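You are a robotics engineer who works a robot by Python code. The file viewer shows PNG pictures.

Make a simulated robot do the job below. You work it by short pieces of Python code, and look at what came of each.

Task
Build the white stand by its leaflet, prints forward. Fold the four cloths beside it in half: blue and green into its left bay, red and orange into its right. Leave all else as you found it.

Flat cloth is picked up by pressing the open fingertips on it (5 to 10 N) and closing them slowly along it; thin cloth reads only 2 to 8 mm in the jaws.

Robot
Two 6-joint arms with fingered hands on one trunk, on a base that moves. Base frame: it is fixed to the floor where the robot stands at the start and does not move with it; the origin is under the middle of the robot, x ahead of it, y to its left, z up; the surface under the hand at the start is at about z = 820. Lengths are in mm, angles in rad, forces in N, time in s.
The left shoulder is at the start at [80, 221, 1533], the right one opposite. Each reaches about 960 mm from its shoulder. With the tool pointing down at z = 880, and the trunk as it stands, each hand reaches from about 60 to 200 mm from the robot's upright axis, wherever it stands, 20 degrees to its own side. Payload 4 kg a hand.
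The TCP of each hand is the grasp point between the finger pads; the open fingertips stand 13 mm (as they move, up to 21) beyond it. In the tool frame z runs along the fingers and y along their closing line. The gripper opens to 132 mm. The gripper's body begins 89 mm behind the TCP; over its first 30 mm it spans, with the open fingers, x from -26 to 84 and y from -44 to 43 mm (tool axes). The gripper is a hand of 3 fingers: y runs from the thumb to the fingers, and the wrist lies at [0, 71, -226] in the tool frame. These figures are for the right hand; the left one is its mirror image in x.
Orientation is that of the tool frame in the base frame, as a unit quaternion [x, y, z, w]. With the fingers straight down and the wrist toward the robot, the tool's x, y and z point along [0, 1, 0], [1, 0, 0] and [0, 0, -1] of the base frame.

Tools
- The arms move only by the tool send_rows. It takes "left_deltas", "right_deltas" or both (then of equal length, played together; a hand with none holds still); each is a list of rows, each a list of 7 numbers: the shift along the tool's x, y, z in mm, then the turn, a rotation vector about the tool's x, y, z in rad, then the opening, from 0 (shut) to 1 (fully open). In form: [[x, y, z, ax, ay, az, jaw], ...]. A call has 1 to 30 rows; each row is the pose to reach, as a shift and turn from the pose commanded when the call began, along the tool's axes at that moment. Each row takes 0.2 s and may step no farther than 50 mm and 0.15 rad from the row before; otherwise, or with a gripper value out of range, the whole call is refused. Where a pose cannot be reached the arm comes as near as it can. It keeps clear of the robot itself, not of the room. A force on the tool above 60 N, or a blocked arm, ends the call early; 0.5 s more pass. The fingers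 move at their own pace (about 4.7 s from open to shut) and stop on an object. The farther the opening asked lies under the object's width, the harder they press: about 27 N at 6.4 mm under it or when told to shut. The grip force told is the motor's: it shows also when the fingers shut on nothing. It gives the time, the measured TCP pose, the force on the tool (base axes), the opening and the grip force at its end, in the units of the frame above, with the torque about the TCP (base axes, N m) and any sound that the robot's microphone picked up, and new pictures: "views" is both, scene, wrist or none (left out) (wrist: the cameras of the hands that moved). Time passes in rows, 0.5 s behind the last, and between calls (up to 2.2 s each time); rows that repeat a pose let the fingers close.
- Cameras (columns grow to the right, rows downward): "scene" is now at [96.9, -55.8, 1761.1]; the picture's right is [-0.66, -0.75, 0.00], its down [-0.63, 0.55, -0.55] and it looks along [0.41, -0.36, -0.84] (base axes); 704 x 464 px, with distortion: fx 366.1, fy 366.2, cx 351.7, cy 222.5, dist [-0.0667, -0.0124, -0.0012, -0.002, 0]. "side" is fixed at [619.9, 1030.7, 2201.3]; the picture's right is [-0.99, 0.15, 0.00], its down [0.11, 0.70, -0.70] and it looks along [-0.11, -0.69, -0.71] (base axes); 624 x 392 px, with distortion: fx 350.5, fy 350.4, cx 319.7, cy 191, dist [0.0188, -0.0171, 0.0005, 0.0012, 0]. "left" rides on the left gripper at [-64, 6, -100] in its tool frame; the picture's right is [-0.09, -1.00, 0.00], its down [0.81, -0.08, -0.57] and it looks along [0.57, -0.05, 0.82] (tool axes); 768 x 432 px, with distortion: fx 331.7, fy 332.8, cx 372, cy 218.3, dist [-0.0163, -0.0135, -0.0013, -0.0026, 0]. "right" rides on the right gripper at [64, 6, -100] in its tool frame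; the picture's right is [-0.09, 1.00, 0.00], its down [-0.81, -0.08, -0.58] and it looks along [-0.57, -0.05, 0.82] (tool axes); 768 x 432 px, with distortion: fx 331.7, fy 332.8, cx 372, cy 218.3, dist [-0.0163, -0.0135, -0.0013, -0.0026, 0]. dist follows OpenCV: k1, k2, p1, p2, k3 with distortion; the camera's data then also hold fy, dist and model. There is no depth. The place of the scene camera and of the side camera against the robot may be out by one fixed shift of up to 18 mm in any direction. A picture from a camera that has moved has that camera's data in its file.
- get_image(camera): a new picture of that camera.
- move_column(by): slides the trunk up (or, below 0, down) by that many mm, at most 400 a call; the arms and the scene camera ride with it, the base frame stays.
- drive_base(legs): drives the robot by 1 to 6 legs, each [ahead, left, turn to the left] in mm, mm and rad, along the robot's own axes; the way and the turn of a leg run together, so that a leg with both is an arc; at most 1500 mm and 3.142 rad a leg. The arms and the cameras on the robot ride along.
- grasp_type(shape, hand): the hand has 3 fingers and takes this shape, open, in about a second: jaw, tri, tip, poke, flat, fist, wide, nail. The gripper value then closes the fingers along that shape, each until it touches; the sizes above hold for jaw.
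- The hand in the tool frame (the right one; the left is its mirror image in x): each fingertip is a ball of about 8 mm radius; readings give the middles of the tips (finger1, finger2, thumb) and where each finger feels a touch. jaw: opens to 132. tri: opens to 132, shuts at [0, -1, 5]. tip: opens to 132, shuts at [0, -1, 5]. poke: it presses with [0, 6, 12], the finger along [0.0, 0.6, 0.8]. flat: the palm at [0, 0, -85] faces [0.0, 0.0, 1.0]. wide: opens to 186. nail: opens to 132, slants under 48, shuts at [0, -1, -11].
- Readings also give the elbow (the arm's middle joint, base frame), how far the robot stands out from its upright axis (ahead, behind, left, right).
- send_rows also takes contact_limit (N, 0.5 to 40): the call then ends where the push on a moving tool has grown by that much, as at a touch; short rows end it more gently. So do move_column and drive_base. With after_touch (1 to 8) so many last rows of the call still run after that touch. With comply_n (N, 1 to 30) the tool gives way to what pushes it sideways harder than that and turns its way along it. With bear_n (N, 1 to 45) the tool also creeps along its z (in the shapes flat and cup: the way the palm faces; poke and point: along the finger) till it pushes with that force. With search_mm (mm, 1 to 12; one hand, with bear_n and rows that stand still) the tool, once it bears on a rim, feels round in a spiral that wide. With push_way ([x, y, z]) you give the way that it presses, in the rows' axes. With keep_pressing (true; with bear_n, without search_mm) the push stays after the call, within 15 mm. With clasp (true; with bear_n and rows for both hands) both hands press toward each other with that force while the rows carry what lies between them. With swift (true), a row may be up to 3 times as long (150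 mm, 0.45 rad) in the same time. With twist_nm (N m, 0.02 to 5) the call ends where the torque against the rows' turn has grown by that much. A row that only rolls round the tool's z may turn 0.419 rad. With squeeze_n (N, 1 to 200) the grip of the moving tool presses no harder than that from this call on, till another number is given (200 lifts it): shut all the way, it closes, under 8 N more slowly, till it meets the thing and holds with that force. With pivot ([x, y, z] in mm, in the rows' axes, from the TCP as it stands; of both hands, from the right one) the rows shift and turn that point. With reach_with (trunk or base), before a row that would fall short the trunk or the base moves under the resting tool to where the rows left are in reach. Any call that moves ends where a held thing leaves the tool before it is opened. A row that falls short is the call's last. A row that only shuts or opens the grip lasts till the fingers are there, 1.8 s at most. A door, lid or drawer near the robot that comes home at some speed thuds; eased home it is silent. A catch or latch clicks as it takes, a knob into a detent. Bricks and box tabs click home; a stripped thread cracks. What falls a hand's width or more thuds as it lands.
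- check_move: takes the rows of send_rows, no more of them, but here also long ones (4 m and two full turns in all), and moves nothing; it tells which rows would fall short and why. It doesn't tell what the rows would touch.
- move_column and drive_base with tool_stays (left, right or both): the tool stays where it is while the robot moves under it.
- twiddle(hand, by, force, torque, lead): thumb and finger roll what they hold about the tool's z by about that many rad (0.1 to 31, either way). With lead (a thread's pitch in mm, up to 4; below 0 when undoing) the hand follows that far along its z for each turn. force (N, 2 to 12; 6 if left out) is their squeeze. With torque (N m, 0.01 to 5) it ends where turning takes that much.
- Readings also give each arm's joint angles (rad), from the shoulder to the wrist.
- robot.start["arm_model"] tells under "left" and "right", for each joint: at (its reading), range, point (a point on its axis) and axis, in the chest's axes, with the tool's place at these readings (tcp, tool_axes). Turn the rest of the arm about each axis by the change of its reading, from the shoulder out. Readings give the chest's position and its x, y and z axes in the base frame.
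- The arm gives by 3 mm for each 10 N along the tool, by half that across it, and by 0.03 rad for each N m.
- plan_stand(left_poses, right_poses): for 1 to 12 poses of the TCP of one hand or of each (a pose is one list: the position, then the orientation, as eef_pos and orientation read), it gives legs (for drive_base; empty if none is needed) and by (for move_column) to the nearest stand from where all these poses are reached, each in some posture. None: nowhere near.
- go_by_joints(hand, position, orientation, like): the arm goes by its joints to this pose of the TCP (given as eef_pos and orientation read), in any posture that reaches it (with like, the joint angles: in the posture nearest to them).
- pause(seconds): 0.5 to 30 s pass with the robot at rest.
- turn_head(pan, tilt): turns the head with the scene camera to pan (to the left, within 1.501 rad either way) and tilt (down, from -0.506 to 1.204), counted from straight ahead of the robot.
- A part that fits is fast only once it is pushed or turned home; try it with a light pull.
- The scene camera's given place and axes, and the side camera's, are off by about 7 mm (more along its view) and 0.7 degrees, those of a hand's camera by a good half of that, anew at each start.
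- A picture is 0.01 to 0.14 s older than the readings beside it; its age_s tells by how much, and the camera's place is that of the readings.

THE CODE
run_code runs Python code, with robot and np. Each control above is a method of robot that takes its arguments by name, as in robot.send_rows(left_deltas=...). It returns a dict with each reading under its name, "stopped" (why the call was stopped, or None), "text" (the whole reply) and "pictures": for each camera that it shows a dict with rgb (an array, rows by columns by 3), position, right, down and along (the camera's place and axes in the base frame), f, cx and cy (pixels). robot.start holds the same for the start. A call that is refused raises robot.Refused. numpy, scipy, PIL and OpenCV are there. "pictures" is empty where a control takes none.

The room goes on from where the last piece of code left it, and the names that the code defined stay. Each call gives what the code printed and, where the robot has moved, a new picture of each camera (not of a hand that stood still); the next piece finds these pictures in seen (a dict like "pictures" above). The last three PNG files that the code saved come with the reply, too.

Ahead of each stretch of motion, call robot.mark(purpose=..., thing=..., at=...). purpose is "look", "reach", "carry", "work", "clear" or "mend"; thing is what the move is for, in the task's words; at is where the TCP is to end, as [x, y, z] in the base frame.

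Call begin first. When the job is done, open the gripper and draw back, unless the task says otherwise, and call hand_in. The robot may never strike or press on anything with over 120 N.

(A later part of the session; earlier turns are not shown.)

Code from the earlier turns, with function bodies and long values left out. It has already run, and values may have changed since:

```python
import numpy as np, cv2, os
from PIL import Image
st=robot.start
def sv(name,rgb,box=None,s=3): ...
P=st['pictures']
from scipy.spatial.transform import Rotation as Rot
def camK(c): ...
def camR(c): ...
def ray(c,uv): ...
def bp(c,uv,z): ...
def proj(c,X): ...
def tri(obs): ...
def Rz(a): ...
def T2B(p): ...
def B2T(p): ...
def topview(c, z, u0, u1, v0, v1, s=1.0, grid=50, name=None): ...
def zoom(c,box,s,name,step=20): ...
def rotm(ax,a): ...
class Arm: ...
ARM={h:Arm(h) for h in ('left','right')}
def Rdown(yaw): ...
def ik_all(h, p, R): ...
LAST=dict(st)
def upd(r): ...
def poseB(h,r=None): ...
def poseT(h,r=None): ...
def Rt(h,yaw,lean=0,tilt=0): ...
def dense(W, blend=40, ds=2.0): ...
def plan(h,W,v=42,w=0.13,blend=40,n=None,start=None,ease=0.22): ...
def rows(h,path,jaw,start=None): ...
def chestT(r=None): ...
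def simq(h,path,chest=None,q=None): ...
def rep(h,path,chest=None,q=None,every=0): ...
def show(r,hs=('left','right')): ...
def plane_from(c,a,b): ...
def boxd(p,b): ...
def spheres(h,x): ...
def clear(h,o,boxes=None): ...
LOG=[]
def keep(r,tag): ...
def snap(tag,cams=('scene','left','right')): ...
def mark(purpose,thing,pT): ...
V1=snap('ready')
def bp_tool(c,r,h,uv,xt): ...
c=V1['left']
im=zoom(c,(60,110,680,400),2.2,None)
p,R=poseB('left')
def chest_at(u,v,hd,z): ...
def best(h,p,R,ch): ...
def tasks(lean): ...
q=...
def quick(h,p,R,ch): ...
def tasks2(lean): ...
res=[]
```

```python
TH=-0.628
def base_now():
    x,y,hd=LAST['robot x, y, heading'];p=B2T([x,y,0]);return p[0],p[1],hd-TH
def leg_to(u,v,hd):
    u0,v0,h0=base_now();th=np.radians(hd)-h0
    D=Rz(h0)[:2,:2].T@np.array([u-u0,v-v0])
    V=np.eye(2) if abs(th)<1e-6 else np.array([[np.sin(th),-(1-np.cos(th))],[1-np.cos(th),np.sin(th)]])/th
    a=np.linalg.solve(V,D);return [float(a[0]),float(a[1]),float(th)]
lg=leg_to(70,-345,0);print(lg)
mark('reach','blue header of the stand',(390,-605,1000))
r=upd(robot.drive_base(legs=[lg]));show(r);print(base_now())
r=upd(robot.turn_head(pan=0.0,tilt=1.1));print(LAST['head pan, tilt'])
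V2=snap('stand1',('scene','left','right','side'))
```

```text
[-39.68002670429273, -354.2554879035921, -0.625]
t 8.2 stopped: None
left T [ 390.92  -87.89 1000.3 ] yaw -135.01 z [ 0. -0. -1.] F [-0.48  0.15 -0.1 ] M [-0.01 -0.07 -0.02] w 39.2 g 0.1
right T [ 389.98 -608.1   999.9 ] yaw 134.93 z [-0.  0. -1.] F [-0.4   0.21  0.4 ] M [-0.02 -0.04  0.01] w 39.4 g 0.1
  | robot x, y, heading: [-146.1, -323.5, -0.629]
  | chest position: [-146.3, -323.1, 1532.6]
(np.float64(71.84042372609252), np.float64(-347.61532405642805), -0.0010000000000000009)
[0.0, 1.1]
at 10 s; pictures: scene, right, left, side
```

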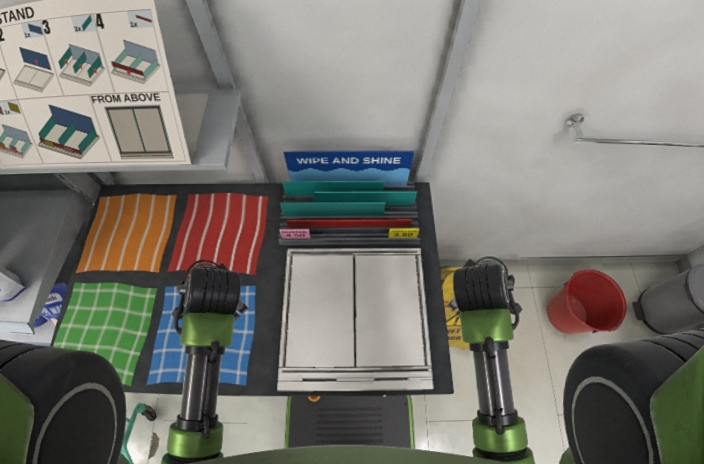

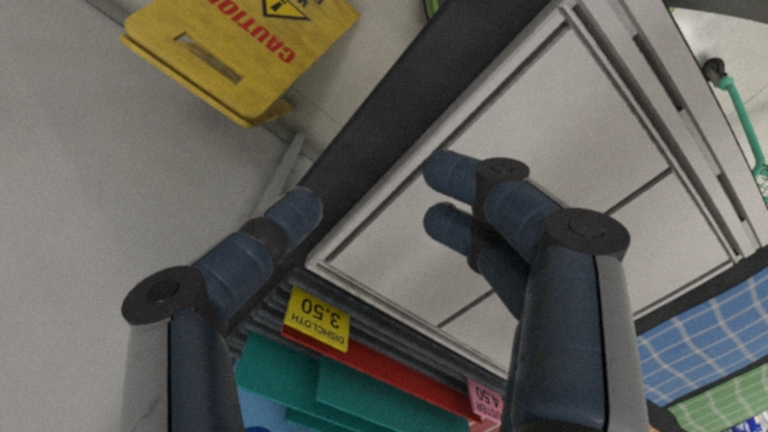

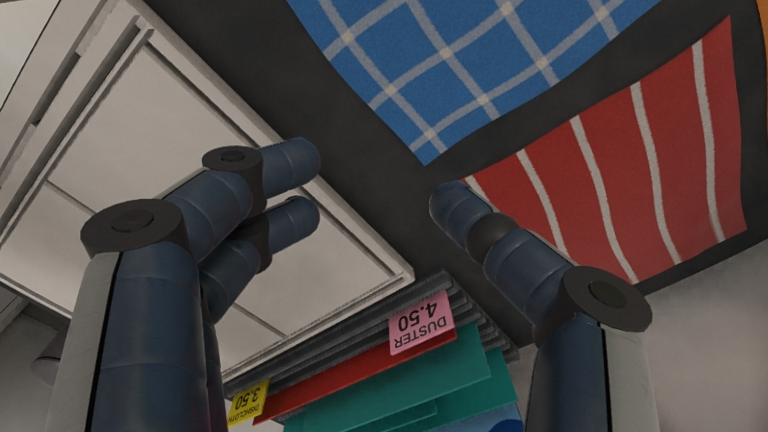

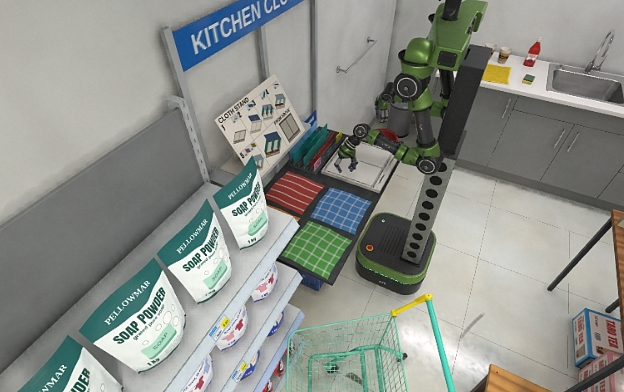

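```python
def snapavg(tag,cams=('scene','left','right'),n=6):
    out={}
    for k in cams:
        L=[robot.get_image(camera=k)['pictures'][k] for i in range(n)]
        c=dict(L[-1]);c['rgb']=np.mean([x['rgb'].astype(np.float32) for x in L],0).round().astype(np.uint8)
        c['cam']=k;c['tag']=tag
        if k in('left','right'): c['tool']=poseB(k)
        c['chest']=(np.array(LAST['chest position']),np.array(LAST['chest axes']));c['head']=LAST['head pan, tilt']
        out[k]=c;LOG.append(dict(tag=tag,cam=k,c=c,r={a:b for a,b in LAST.items() if a not in('pictures','arm_model')}))
    return out
V2=snapavg('stand1',('scene','left','right','side'))
def gam(c,g=0.7):
    c=dict(c);c['rgb']=(255*(c['rgb']/255.)**g).astype(np.uint8);return c
zoom(gam(V2['scene']),(265,140,445,270),8,'a.png',10)
zoom(V2['scene'],(265,240,455,400),7,'b.png',10)
zoom(gam(V2['left']),(200,240,560,432),4,'c.png',20)
```

```text
at 10 s; pictures: a.png, b.png, c.png
```

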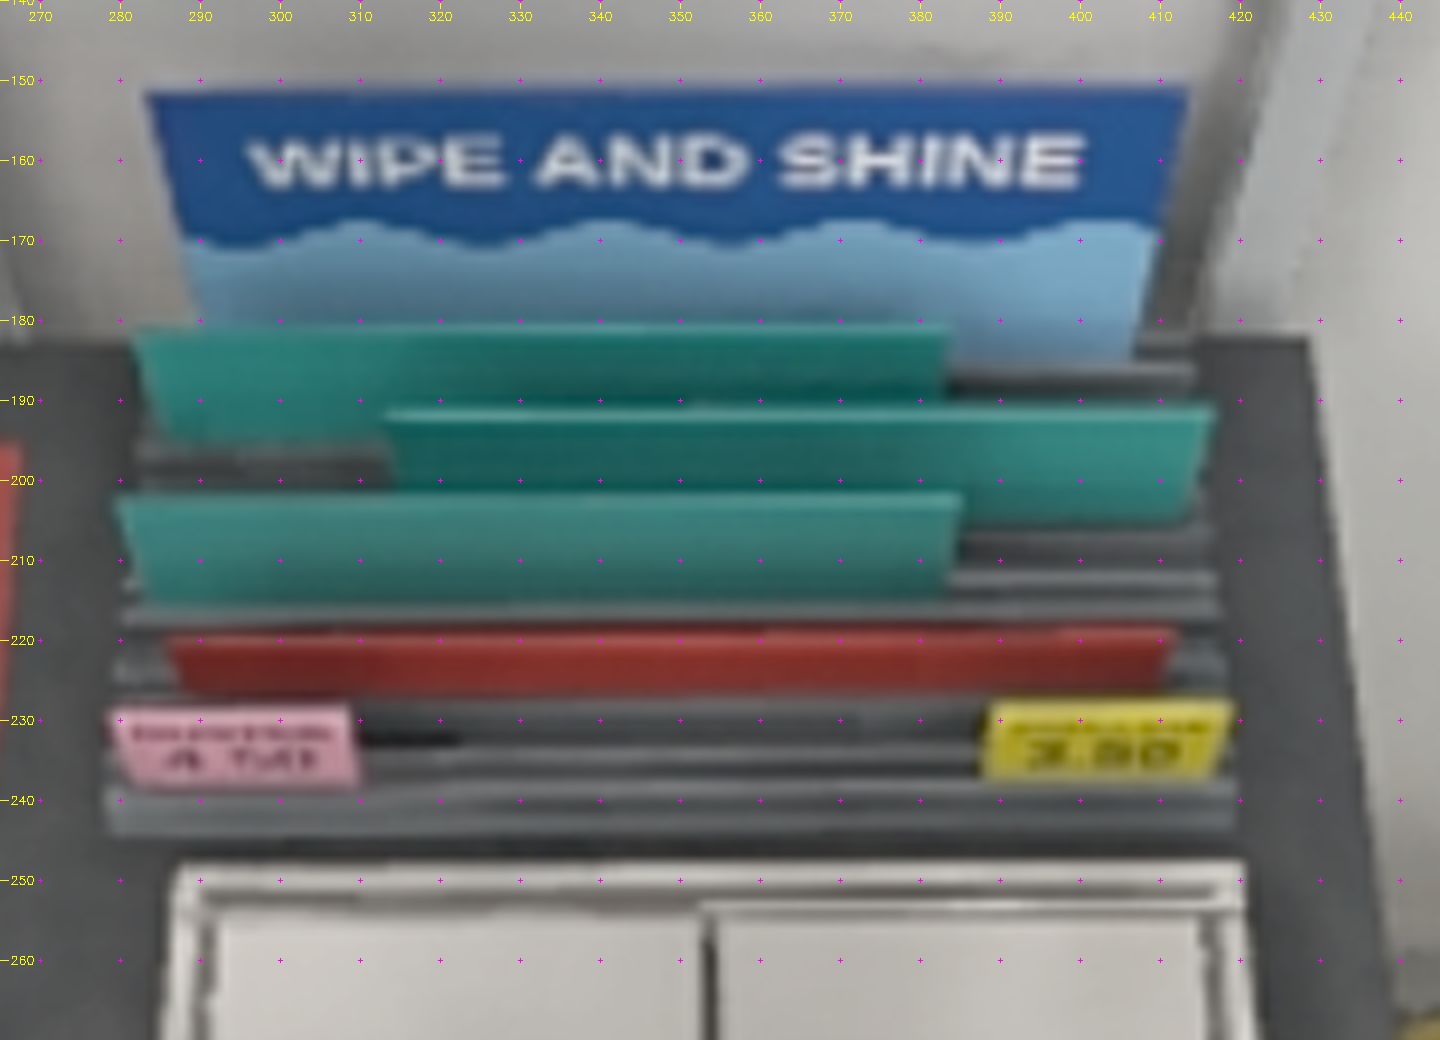

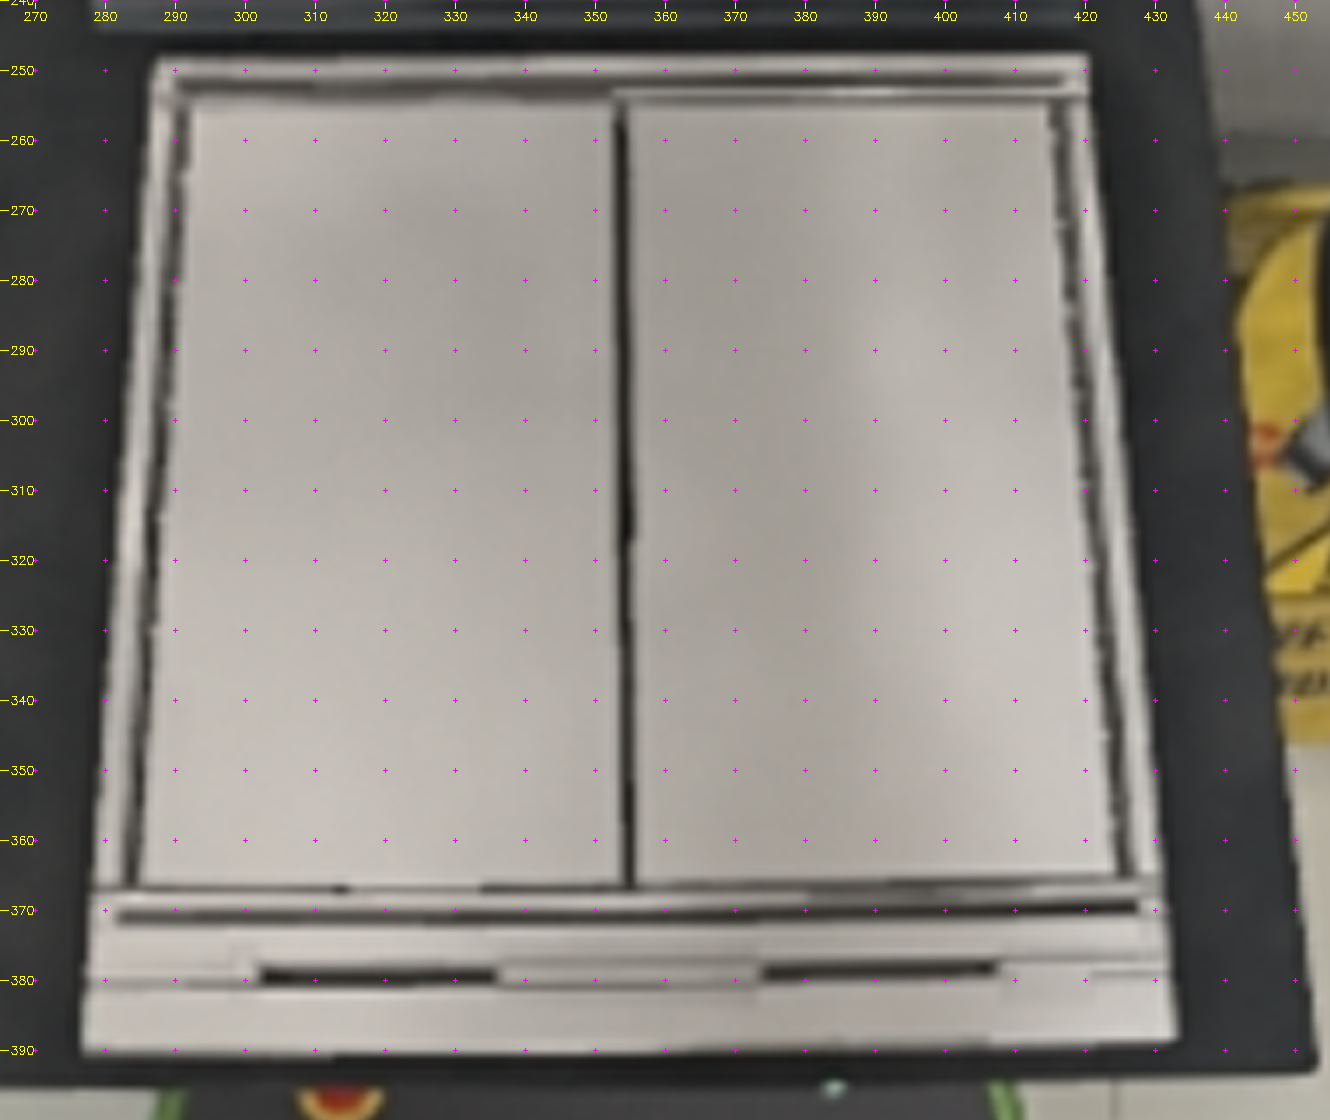

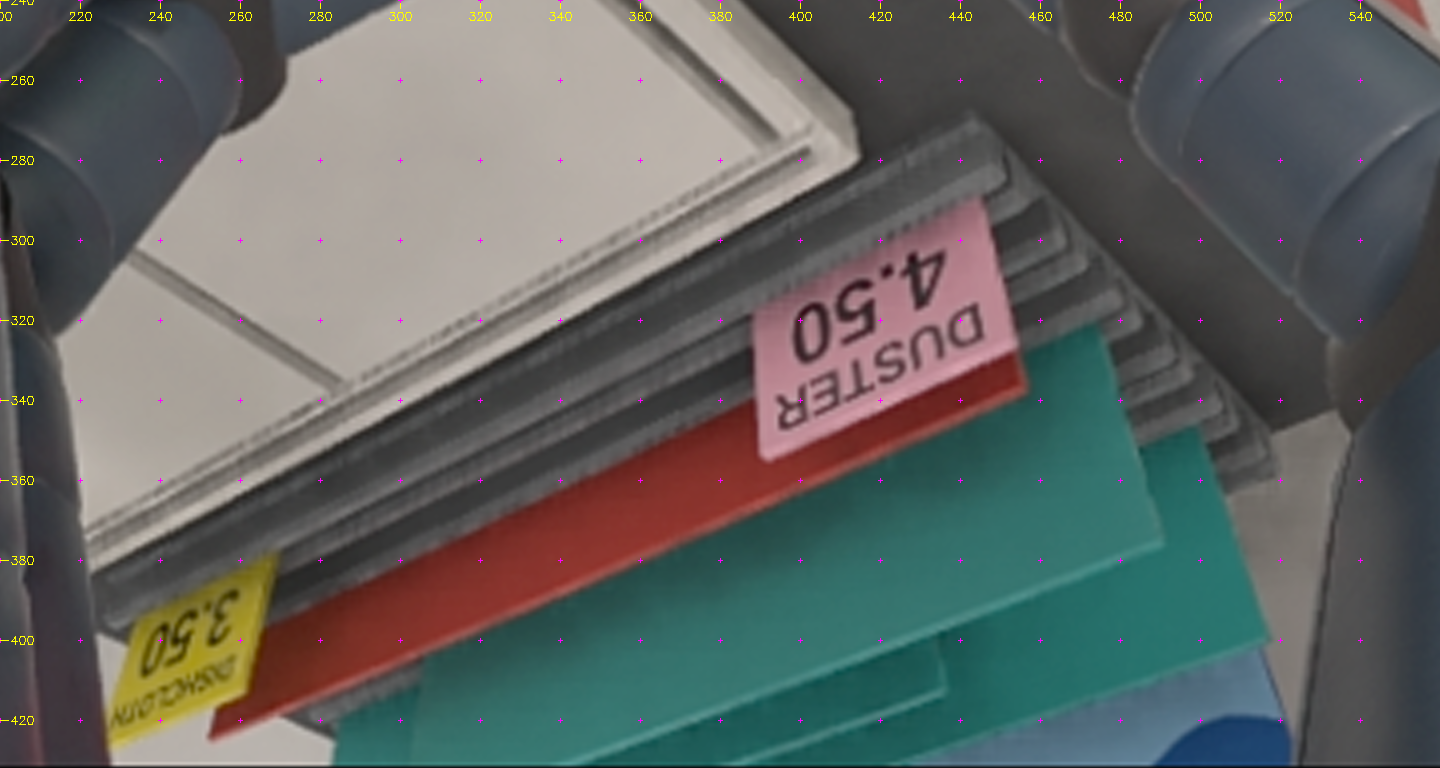

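```python
zoom(gam(V2['right']),(220,230,520,432),4.6,'a.png',20)
zoom(gam(V2['right']),(520,0,768,330),4,'b.png',20)
zoom(gam(V2['left']),(0,0,240,330),4,'c.png',20)
```

```text
at 10 s; pictures: a.png, b.png, c.png
```

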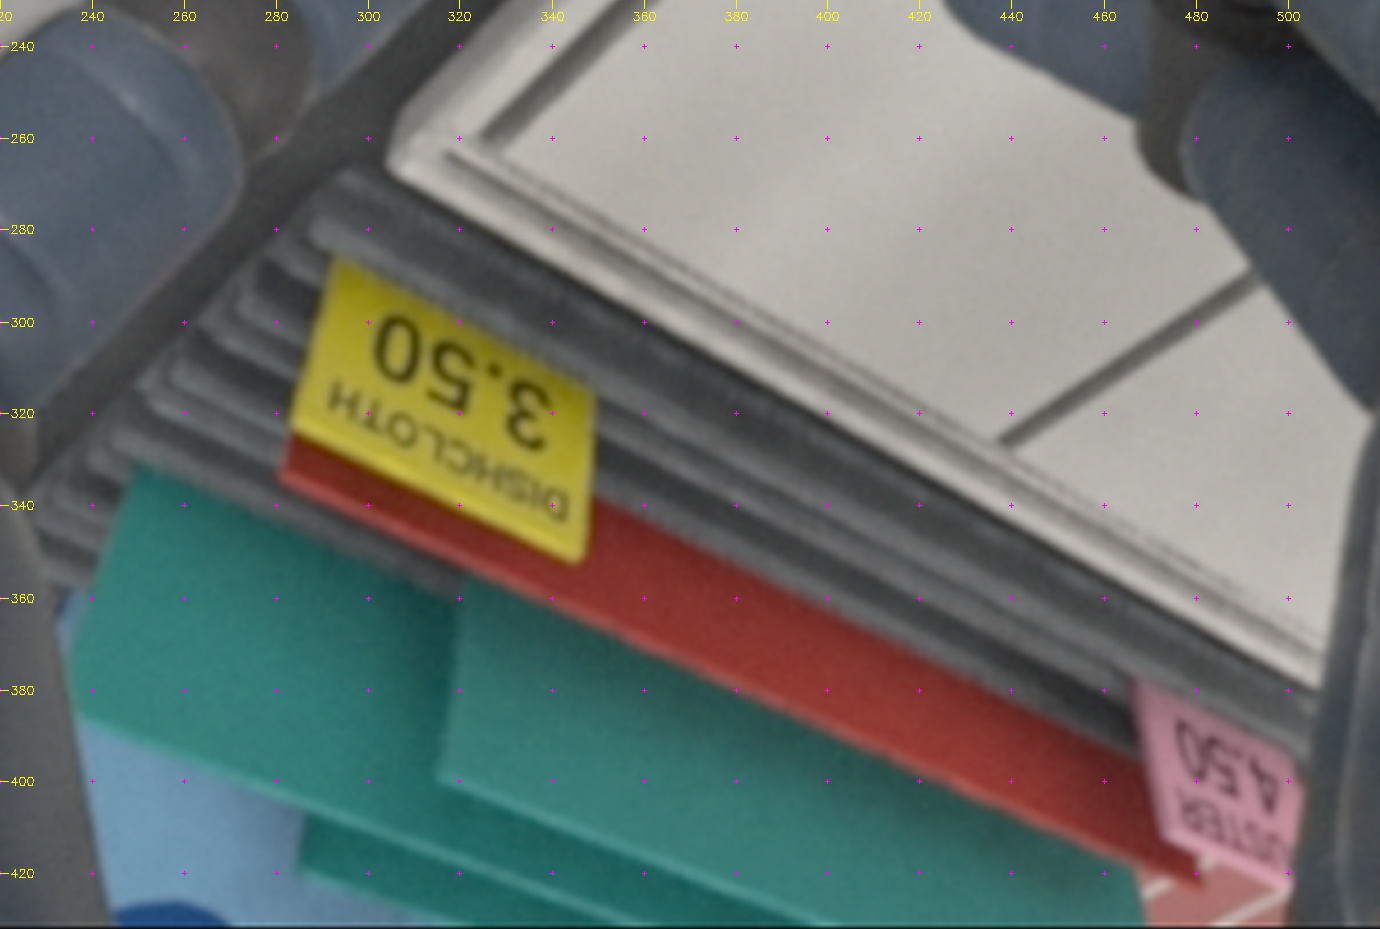

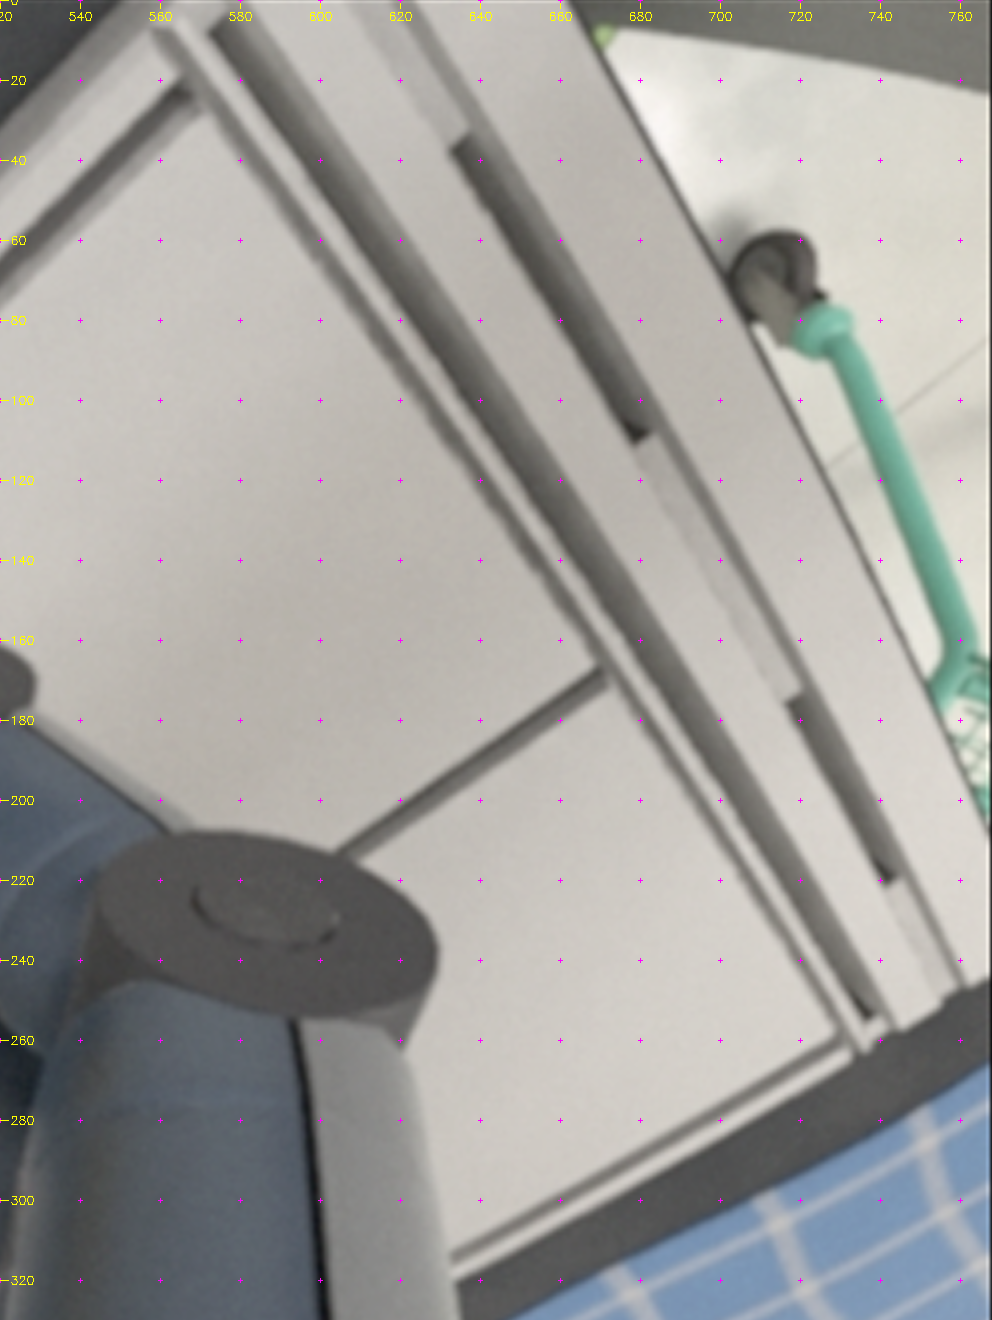

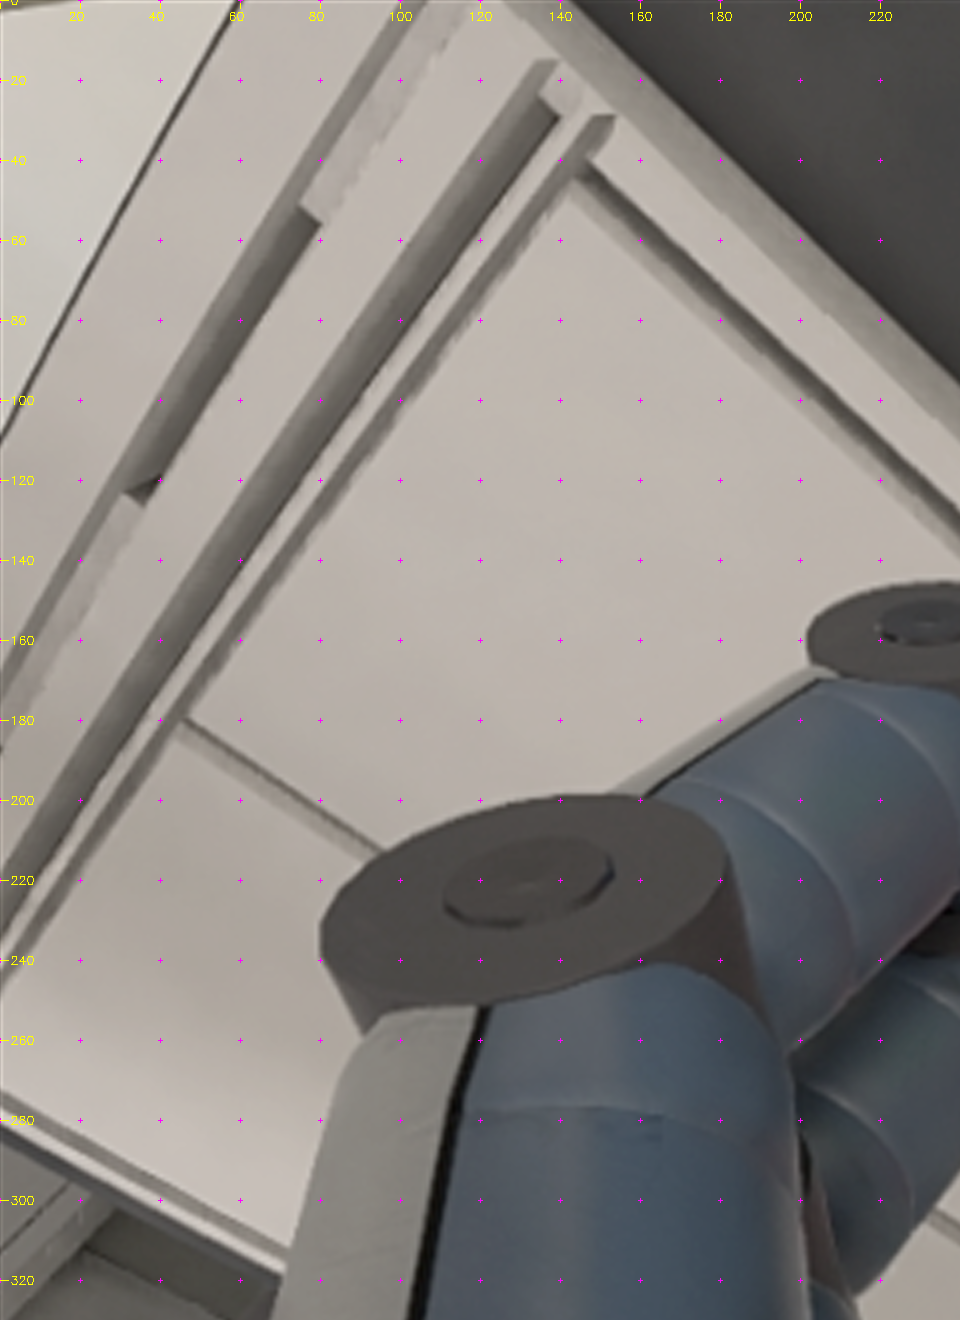

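```python
zoom(gam(P['right']),(260,200,540,432),5,'a.png',20)
zoom(gam(P['right']),(340,60,460,160),8,'b.png',10)
zoom(gam(V2['side']),(280,100,410,200),10,'c.png',10)
```

```text
at 10 s; pictures: a.png, b.png, c.png
```

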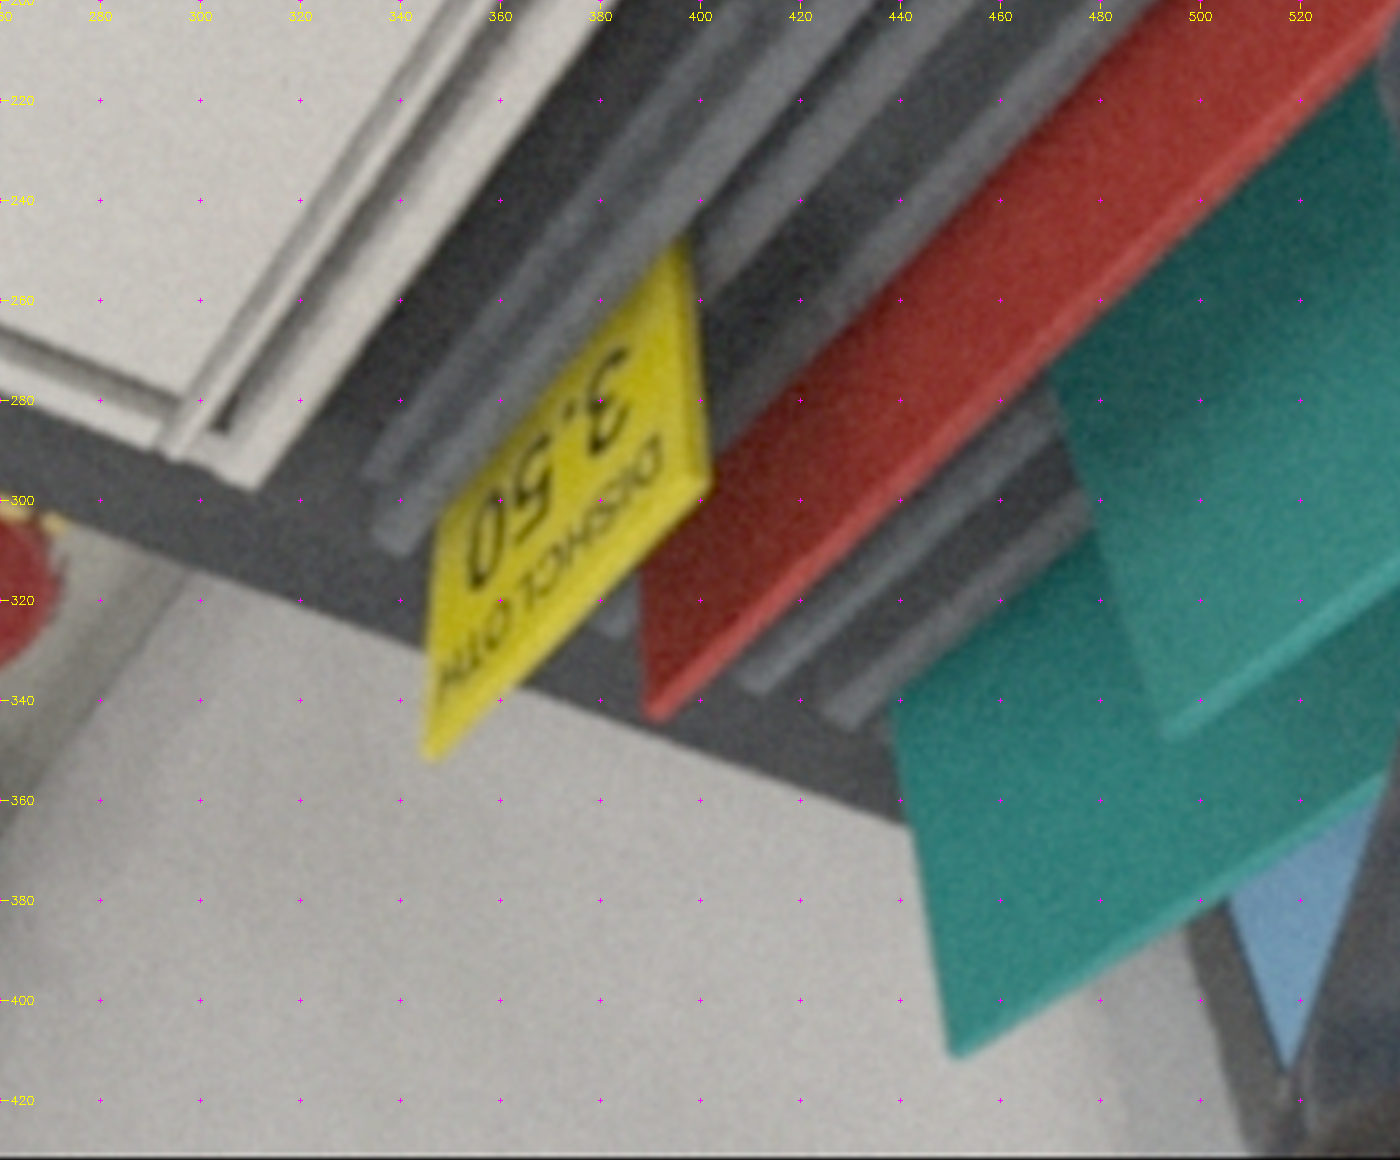

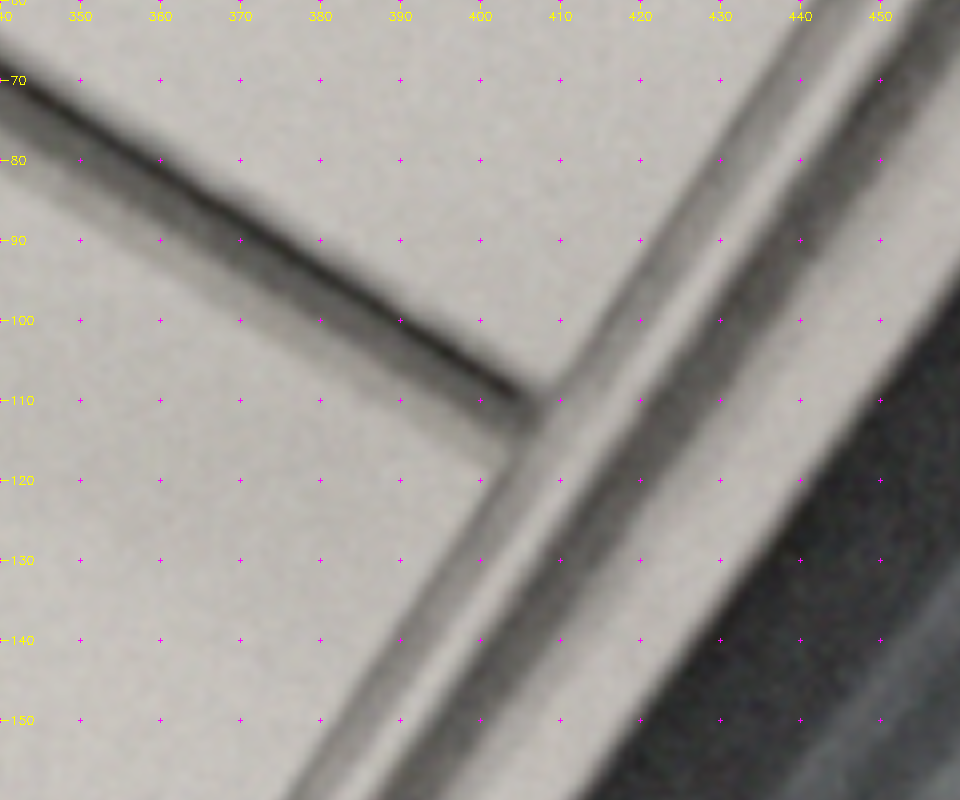

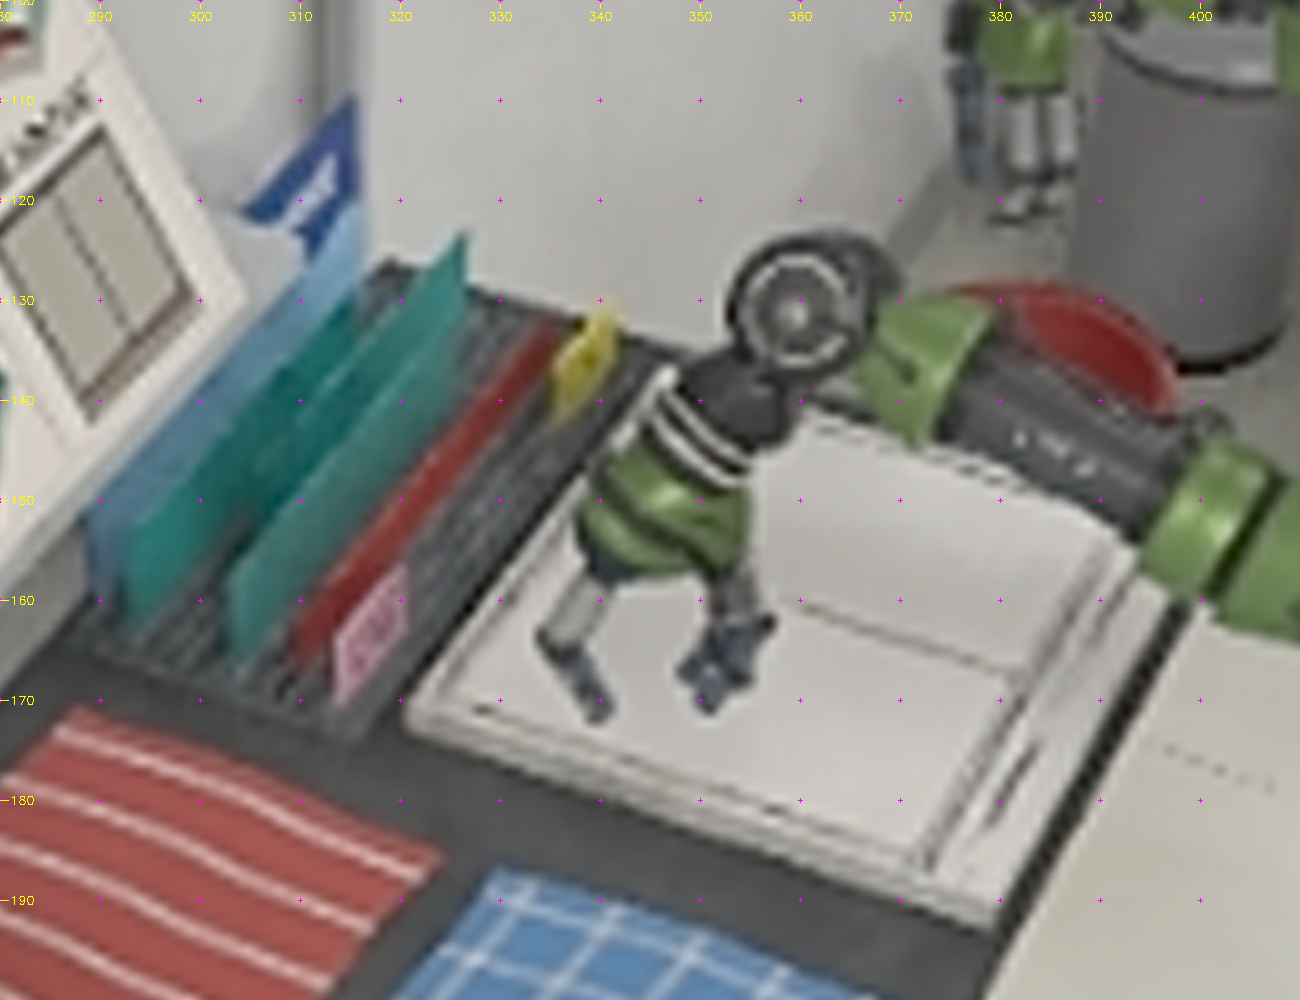

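```python
from scipy.optimize import least_squares
for k in P: P[k]['cam']=k
for k in V1: V1[k]['cam']=k
VW={'S0':P['scene'],'R0':P['right'],'S1':V1['scene'],'R1':V1['right'],'L1':V1['left'],'S2':V2['scene'],'R2':V2['right'],'L2':V2['left'],'D':V2['side']}
STAND={'S0':0,'R0':0,'S1':0,'R1':0,'L1':0,'S2':1,'R2':1,'L2':1,'D':None}
def patch(c,u,v,z,half,s=1.0):
    g=np.arange(-half,half+1e-6,1/s);U,V=np.meshgrid(u-g,v-g,indexing='ij')
    m=proj(c,T2B(np.c_[U.ravel(),V.ravel(),np.full(U.size,z)])).reshape(len(g),len(g),2)
    H,W=c['rgb'].shape[:2]
    ok=np.isfinite(m).all(-1)&(m[...,0]>1)&(m[...,0]<W-2)&(m[...,1]>1)&(m[...,1]<H-2)
    m=np.nan_to_num(m,nan=-5).astype(np.float32)
    return cv2.remap(c['rgb'].astype(np.float32),m[...,0],m[...,1],cv2.INTER_CUBIC),ok
def match(c,u,v,z,tm,rng=16):
    half=(tm.shape[0]-1)//2
    im,ok=patch(c,u,v,z,half+rng)
    if ok.mean()<0.7:return None
    im=cv2.GaussianBlur(im,(0,0),1.8)
    sc=cv2.matchTemplate(im,tm,cv2.TM_CCOEFF_NORMED);i,j=np.unravel_index(sc.argmax(),sc.shape)
    if not(0<i<2*rng and 0<j<2*rng) or not ok[i:i+2*half+1,j:j+2*half+1].all():return None
    di=0.5*(sc[i-1,j]-sc[i+1,j])/(sc[i-1,j]-2*sc[i,j]+sc[i+1,j]);dj=0.5*(sc[i,j-1]-sc[i,j+1])/(sc[i,j-1]-2*sc[i,j]+sc[i,j+1])
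    return u-(i+di-rng),v-(j+dj-rng),sc[i,j]
tv=topview(VW['S0'],801,200,800,-120,460,1.0,grid=0)
g=cv2.GaussianBlur(tv.astype(np.float32).mean(2),(0,0),2.5)
cs=cv2.goodFeaturesToTrack(g,140,0.03,28,blockSize=13).reshape(-1,2)
OBS=[];X0={}
for n,(x,y) in enumerate(cs):
    u,v=800-y-.5,460-x-.5
    if not(215<u<785 and -105<v<445):continue
    tm,ok=patch(VW['S0'],u,v,801,16);tm=cv2.GaussianBlur(tm,(0,0),1.0)
    ob=[('S0',proj(VW['S0'],T2B([u,v,801]))[0])]
    for k in ('R1','L1','S2','R2','L2','D'):
        m=match(VW[k],u,v,801,tm,rng=20)
        if m and m[2]>0.88: ob.append((k,proj(VW[k],T2B([m[0],m[1],801]))[0]))
    if len(ob)>2:
        X0['c%d'%n]=np.array([u,v,801.]);OBS+=[('c%d'%n,k,uv,0.35) for k,uv in ob]
from collections import Counter
print(Counter(o[1] for o in OBS),len(X0))
MAN={'baseBR':{'R0':(311,298.3),'R2':(304,266),'S2':(420.7,247.6),'D':(346.8,136.3)},
'baseBL':{'L2':(414.8,279.5),'S2':(287.4,248.2),'D':(320.3,170.8)},
'baseFL':{'S2':(276.6,390.6),'S0':(421.9,396.9)},
'yTL':{'R2':(346.8,352.8),'R0':(402.3,297),'L2':(260.5,414),'S2':(389.0,227.5)},
'yTR':{'R0':(347.5,352.5),'R2':(283,323.5),'S2':(419.3,227.4)},
'pTL':{'L2':(454.5,327.5),'R2':(500.5,424),'S2':(278.2,228.2)},
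'pTR':{'L2':(390.5,355.3),'R2':(473.3,412.5),'S2':(308.8,228.0)},
'lipTR':{'R0':(392,344.3),'R2':(280.5,335.5),'L2':(252,425),'S2':(412.4,218.6)},
'lipTL':{'L2':(456.8,337.5),'R2':(481.5,423),'S2':(285.3,219.2)},
't1TR':{'R0':(495,348.5),'R2':(315,400),'S2':(385.3,201.6)},
't1TL':{'L2':(490.7,376.3),'S2':(279.2,202.2)},
't2TR':{'R0':(452,412.3),'S2':(417,190.6),'D':(326.8,123)},
't2TL':{'L2':(436.5,413.3),'S2':(312.7,191.1)},
't3TR':{'R2':(285,420.5),'S2':(383.7,180.5)},
't3TL':{'L2':(517.3,400),'S2':(281.4,181)},
'hTL':{'S2':(283,151.3),'S0':(390.3,169.3)},'hTR':{'S2':(413.7,150.8),'D':(315.5,109.3)},
'tagRr':{'R2':(635,35.5),'S2':(407.6,378.2)},'tagRl':{'R2':(680.5,109.5),'S2':(373.7,378.9)},
'tagLr':{'R2':(718.5,174.8),'S2':(336,379.3),'L2':(33,124.5)},'tagLl':{'R2':(742.5,220.5),'S2':(302.1,379.5),'L2':(77.5,53.5)},
'lipSr':{'R2':(574.5,6.5),'S2':(427.6,369.3)},'lipSl':{'R2':(737,254.3),'S2':(281.6,371),'L2':(137,26.5)}}
for n,o in MAN.items():
    X0[n]=B2T(tri([(VW[k],uv) for k,uv in o.items()])[0]);OBS+=[(n,k,np.array(uv),0.6) for k,uv in o.items()]
def corr(c,cal,stand=None):
    c=dict(c);k=c['cam'];x=cal[k];R=camR(c)
    p=np.array(c['position'],float)+R@x[:3];R=R@Rot.from_rotvec(x[3:6]/1000).as_matrix()
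    if k=='scene': p=p+cal['shift']
    if stand==0:
        o=cal['odo'];Q=Rz(o[2]/1000);p=Q@p+[o[0],o[1],0];R=Q@R
    c['position']=p;c['right'],c['down'],c['along']=R.T;return c
names=list(X0)
def unpack(x):
    return {'left':x[0:6],'right':x[6:12],'scene':x[12:18],'side':x[18:24],'shift':x[24:27],'odo':x[27:30]},x[30:].reshape(-1,3)
SIG=np.r_[[2.5]*3,[5]*3,[2.5]*3,[5]*3,[5]*3,[9]*3,[12]*3,[9]*3,[8]*3,1.5,1.5,1.5]
def setup():
    global byv,isc
    byv={k:[(names.index(n),uv,sg) for n,kk,uv,sg in OBS if kk==k] for k in VW}
    byv={k:(np.array([a[0] for a in L]),np.array([a[1] for a in L]),np.array([a[2] for a in L])) for k,L in byv.items() if L}
    isc=np.array([n[0]=='c' for n in names])
setup()
def resid(x):
    cal,X=unpack(x);XB=T2B(X);r=[x[:30]/SIG]
    for k,(idx,uv,sg) in byv.items():
        r.append(((proj(corr(VW[k],cal,STAND[k]),XB[idx])-uv)/sg[:,None]).ravel())
    r.append((X[isc,2]-X[isc,2].mean())/0.5)
    return np.nan_to_num(np.concatenate(r))
x0=np.r_[np.zeros(30),np.array([X0[n] for n in names]).ravel()]
sol=least_squares(resid,x0,loss='soft_l1',max_nfev=40)
CAL,X=unpack(sol.x);print(CAL);print('cloth z',X[isc,2].mean())
sd=np.sqrt(np.diag(np.linalg.inv(sol.jac.T@sol.jac)));print('sd',sd[:30])
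for k,(idx,uv,sg) in byv.items():
    e=np.linalg.norm(proj(corr(VW[k],CAL,STAND[k]),T2B(X[idx]))-uv,axis=1);print(k,len(e),'med %.2f max %.2f'%(np.median(e),e.max()),names[idx[e.argmax()]])
for i,n in enumerate(names):
    if n[0]!='c':print(n,X[i],sd[30+3*i:33+3*i])
```

```text
Counter({'S0': 72, 'D': 69, 'S2': 50, 'R1': 37, 'R2': 15, 'L2': 9, 'L1': 6}) 72
{'left': array([  5.25, -22.18,   5.11, -33.26,  -9.01, -14.32]), 'right': array([-6.83, -9.05,  8.15, -4.04, 23.92, 10.38]), 'scene': array([  1.06,  -1.9 , -13.11,  -2.27,  10.16,   4.2 ]), 'side': array([  5.38,   7.62, -15.16,   2.04,   4.66,   0.63]), 'shift': array([5.59, 1.4 , 5.02]), 'odo': array([-0.44,  2.75, -0.45])}
cloth z 804.0985311349394
sd [2.28 5.27 5.52 6.01 4.9  4.15 0.74 4.1  5.66 2.1  1.99 2.81 4.27 4.6  6.93 3.31 2.44 2.87 7.22 7.91 9.24 3.22 3.49 3.25 5.46 4.86 7.35 1.16 1.72 0.88]
S0 74 med 0.21 max 9.39 c34
R0 6 med 0.42 max 0.49 baseBR
R1 37 med 0.24 max 1.09 c66
L1 6 med 15.23 max 22.21 c82
S2 73 med 0.29 max 3.16 pTL
R2 30 med 0.94 max 7.35 c82
L2 21 med 0.22 max 9.66 lipTR
D 73 med 0.14 max 3.64 c34
baseBR [ 574.05 -546.56  825.96] [1.14 1.42 7.1 ]
baseBL [ 576.51 -173.84  827.82] [2.71 2.38 7.43]
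baseFL [ 207.37 -171.08  820.61] [2.14 1.87 9.3 ]
yTL [ 608.71 -459.13  877.23] [1.26 1.52 7.1 ]
yTR [ 610.07 -539.11  873.97] [1.18 1.46 7.04]
pTL [ 622.15 -158.62  871.95] [2.13 2.43 7.05]
pTR [ 613.12 -237.63  879.17] [1.86 2.2  7.04]
lipTR [ 643.87 -524.37  864.11] [1.35 1.61 7.1 ]
lipTL [ 648.   -169.81  865.43] [2.08 2.46 7.12]
t1TR [ 678.37 -450.87  899.41] [1.64 1.71 7.08]
t1TL [ 678.1  -154.01  904.26] [3.37 2.73 7.28]
t2TR [ 711.54 -537.81  900.05] [3.18 2.96 7.27]
t2TL [ 712.46 -244.14  907.23] [3.56 2.99 7.37]
t3TR [ 753.81 -445.78  893.14] [2.97 2.38 7.12]
t3TL [ 745.1  -153.99  905.76] [4.33 2.98 7.44]
hTL [ 791.98 -170.75  981.21] [5.35 2.95 9.17]
hTR [ 793.19 -522.9   979.2 ] [5.24 3.04 9.17]
tagRr [ 234.24 -484.27  824.99] [1.44 1.86 7.48]
tagRl [ 234.2  -402.37  827.67] [1.38 1.89 7.22]
tagLr [ 232.42 -310.64  832.28] [1.51 2.   7.19]
tagLl [ 233.5  -226.79  831.4 ] [1.66 1.97 7.07]
lipSr [ 254.58 -534.34  823.28] [1.82 2.31 8.51]
lipSl [ 253.67 -176.82  831.91] [1.78 1.95 7.06]
at 10 s; pictures: none, as the robot has not moved
```

```python
ims=[topview(VW[k],801,180,820,-620,470,0.62,grid=50) for k in ('S0','S2','L1','R1','L2','R2')]
Image.fromarray(np.vstack([np.hstack(ims[0:2]),np.hstack(ims[2:4]),np.hstack(ims[4:6])])).save('a.png')
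for k in ('R0','L1','R1','L2','R2'):
    print(k,VW[k]['position'],VW[k]['right'],VW[k]['down'],VW[k]['along'])
```

```text
R0 [ 220.3 -558.3 1042.6] [ 1.   -0.09  0.  ] [-0.07 -0.81  0.57] [-0.05 -0.57 -0.82]
L1 [ 269.   300.5 1099.8] [0.64 0.77 0.01] [ 0.63 -0.52  0.58] [ 0.45 -0.36 -0.81]
R1 [ 269.2 -300.7 1099.4] [-0.64  0.77 -0.  ] [0.62 0.52 0.58] [ 0.45  0.37 -0.81]
L2 [ 249.4 -237.6 1099.9] [0.97 0.25 0.  ] [ 0.2  -0.79  0.58] [ 0.14 -0.56 -0.82]
R2 [-105.6 -723.6 1099.8] [-0.07  1.    0.  ] [0.82 0.05 0.57] [ 0.57  0.04 -0.82]
at 10 s; pictures: a.png
```

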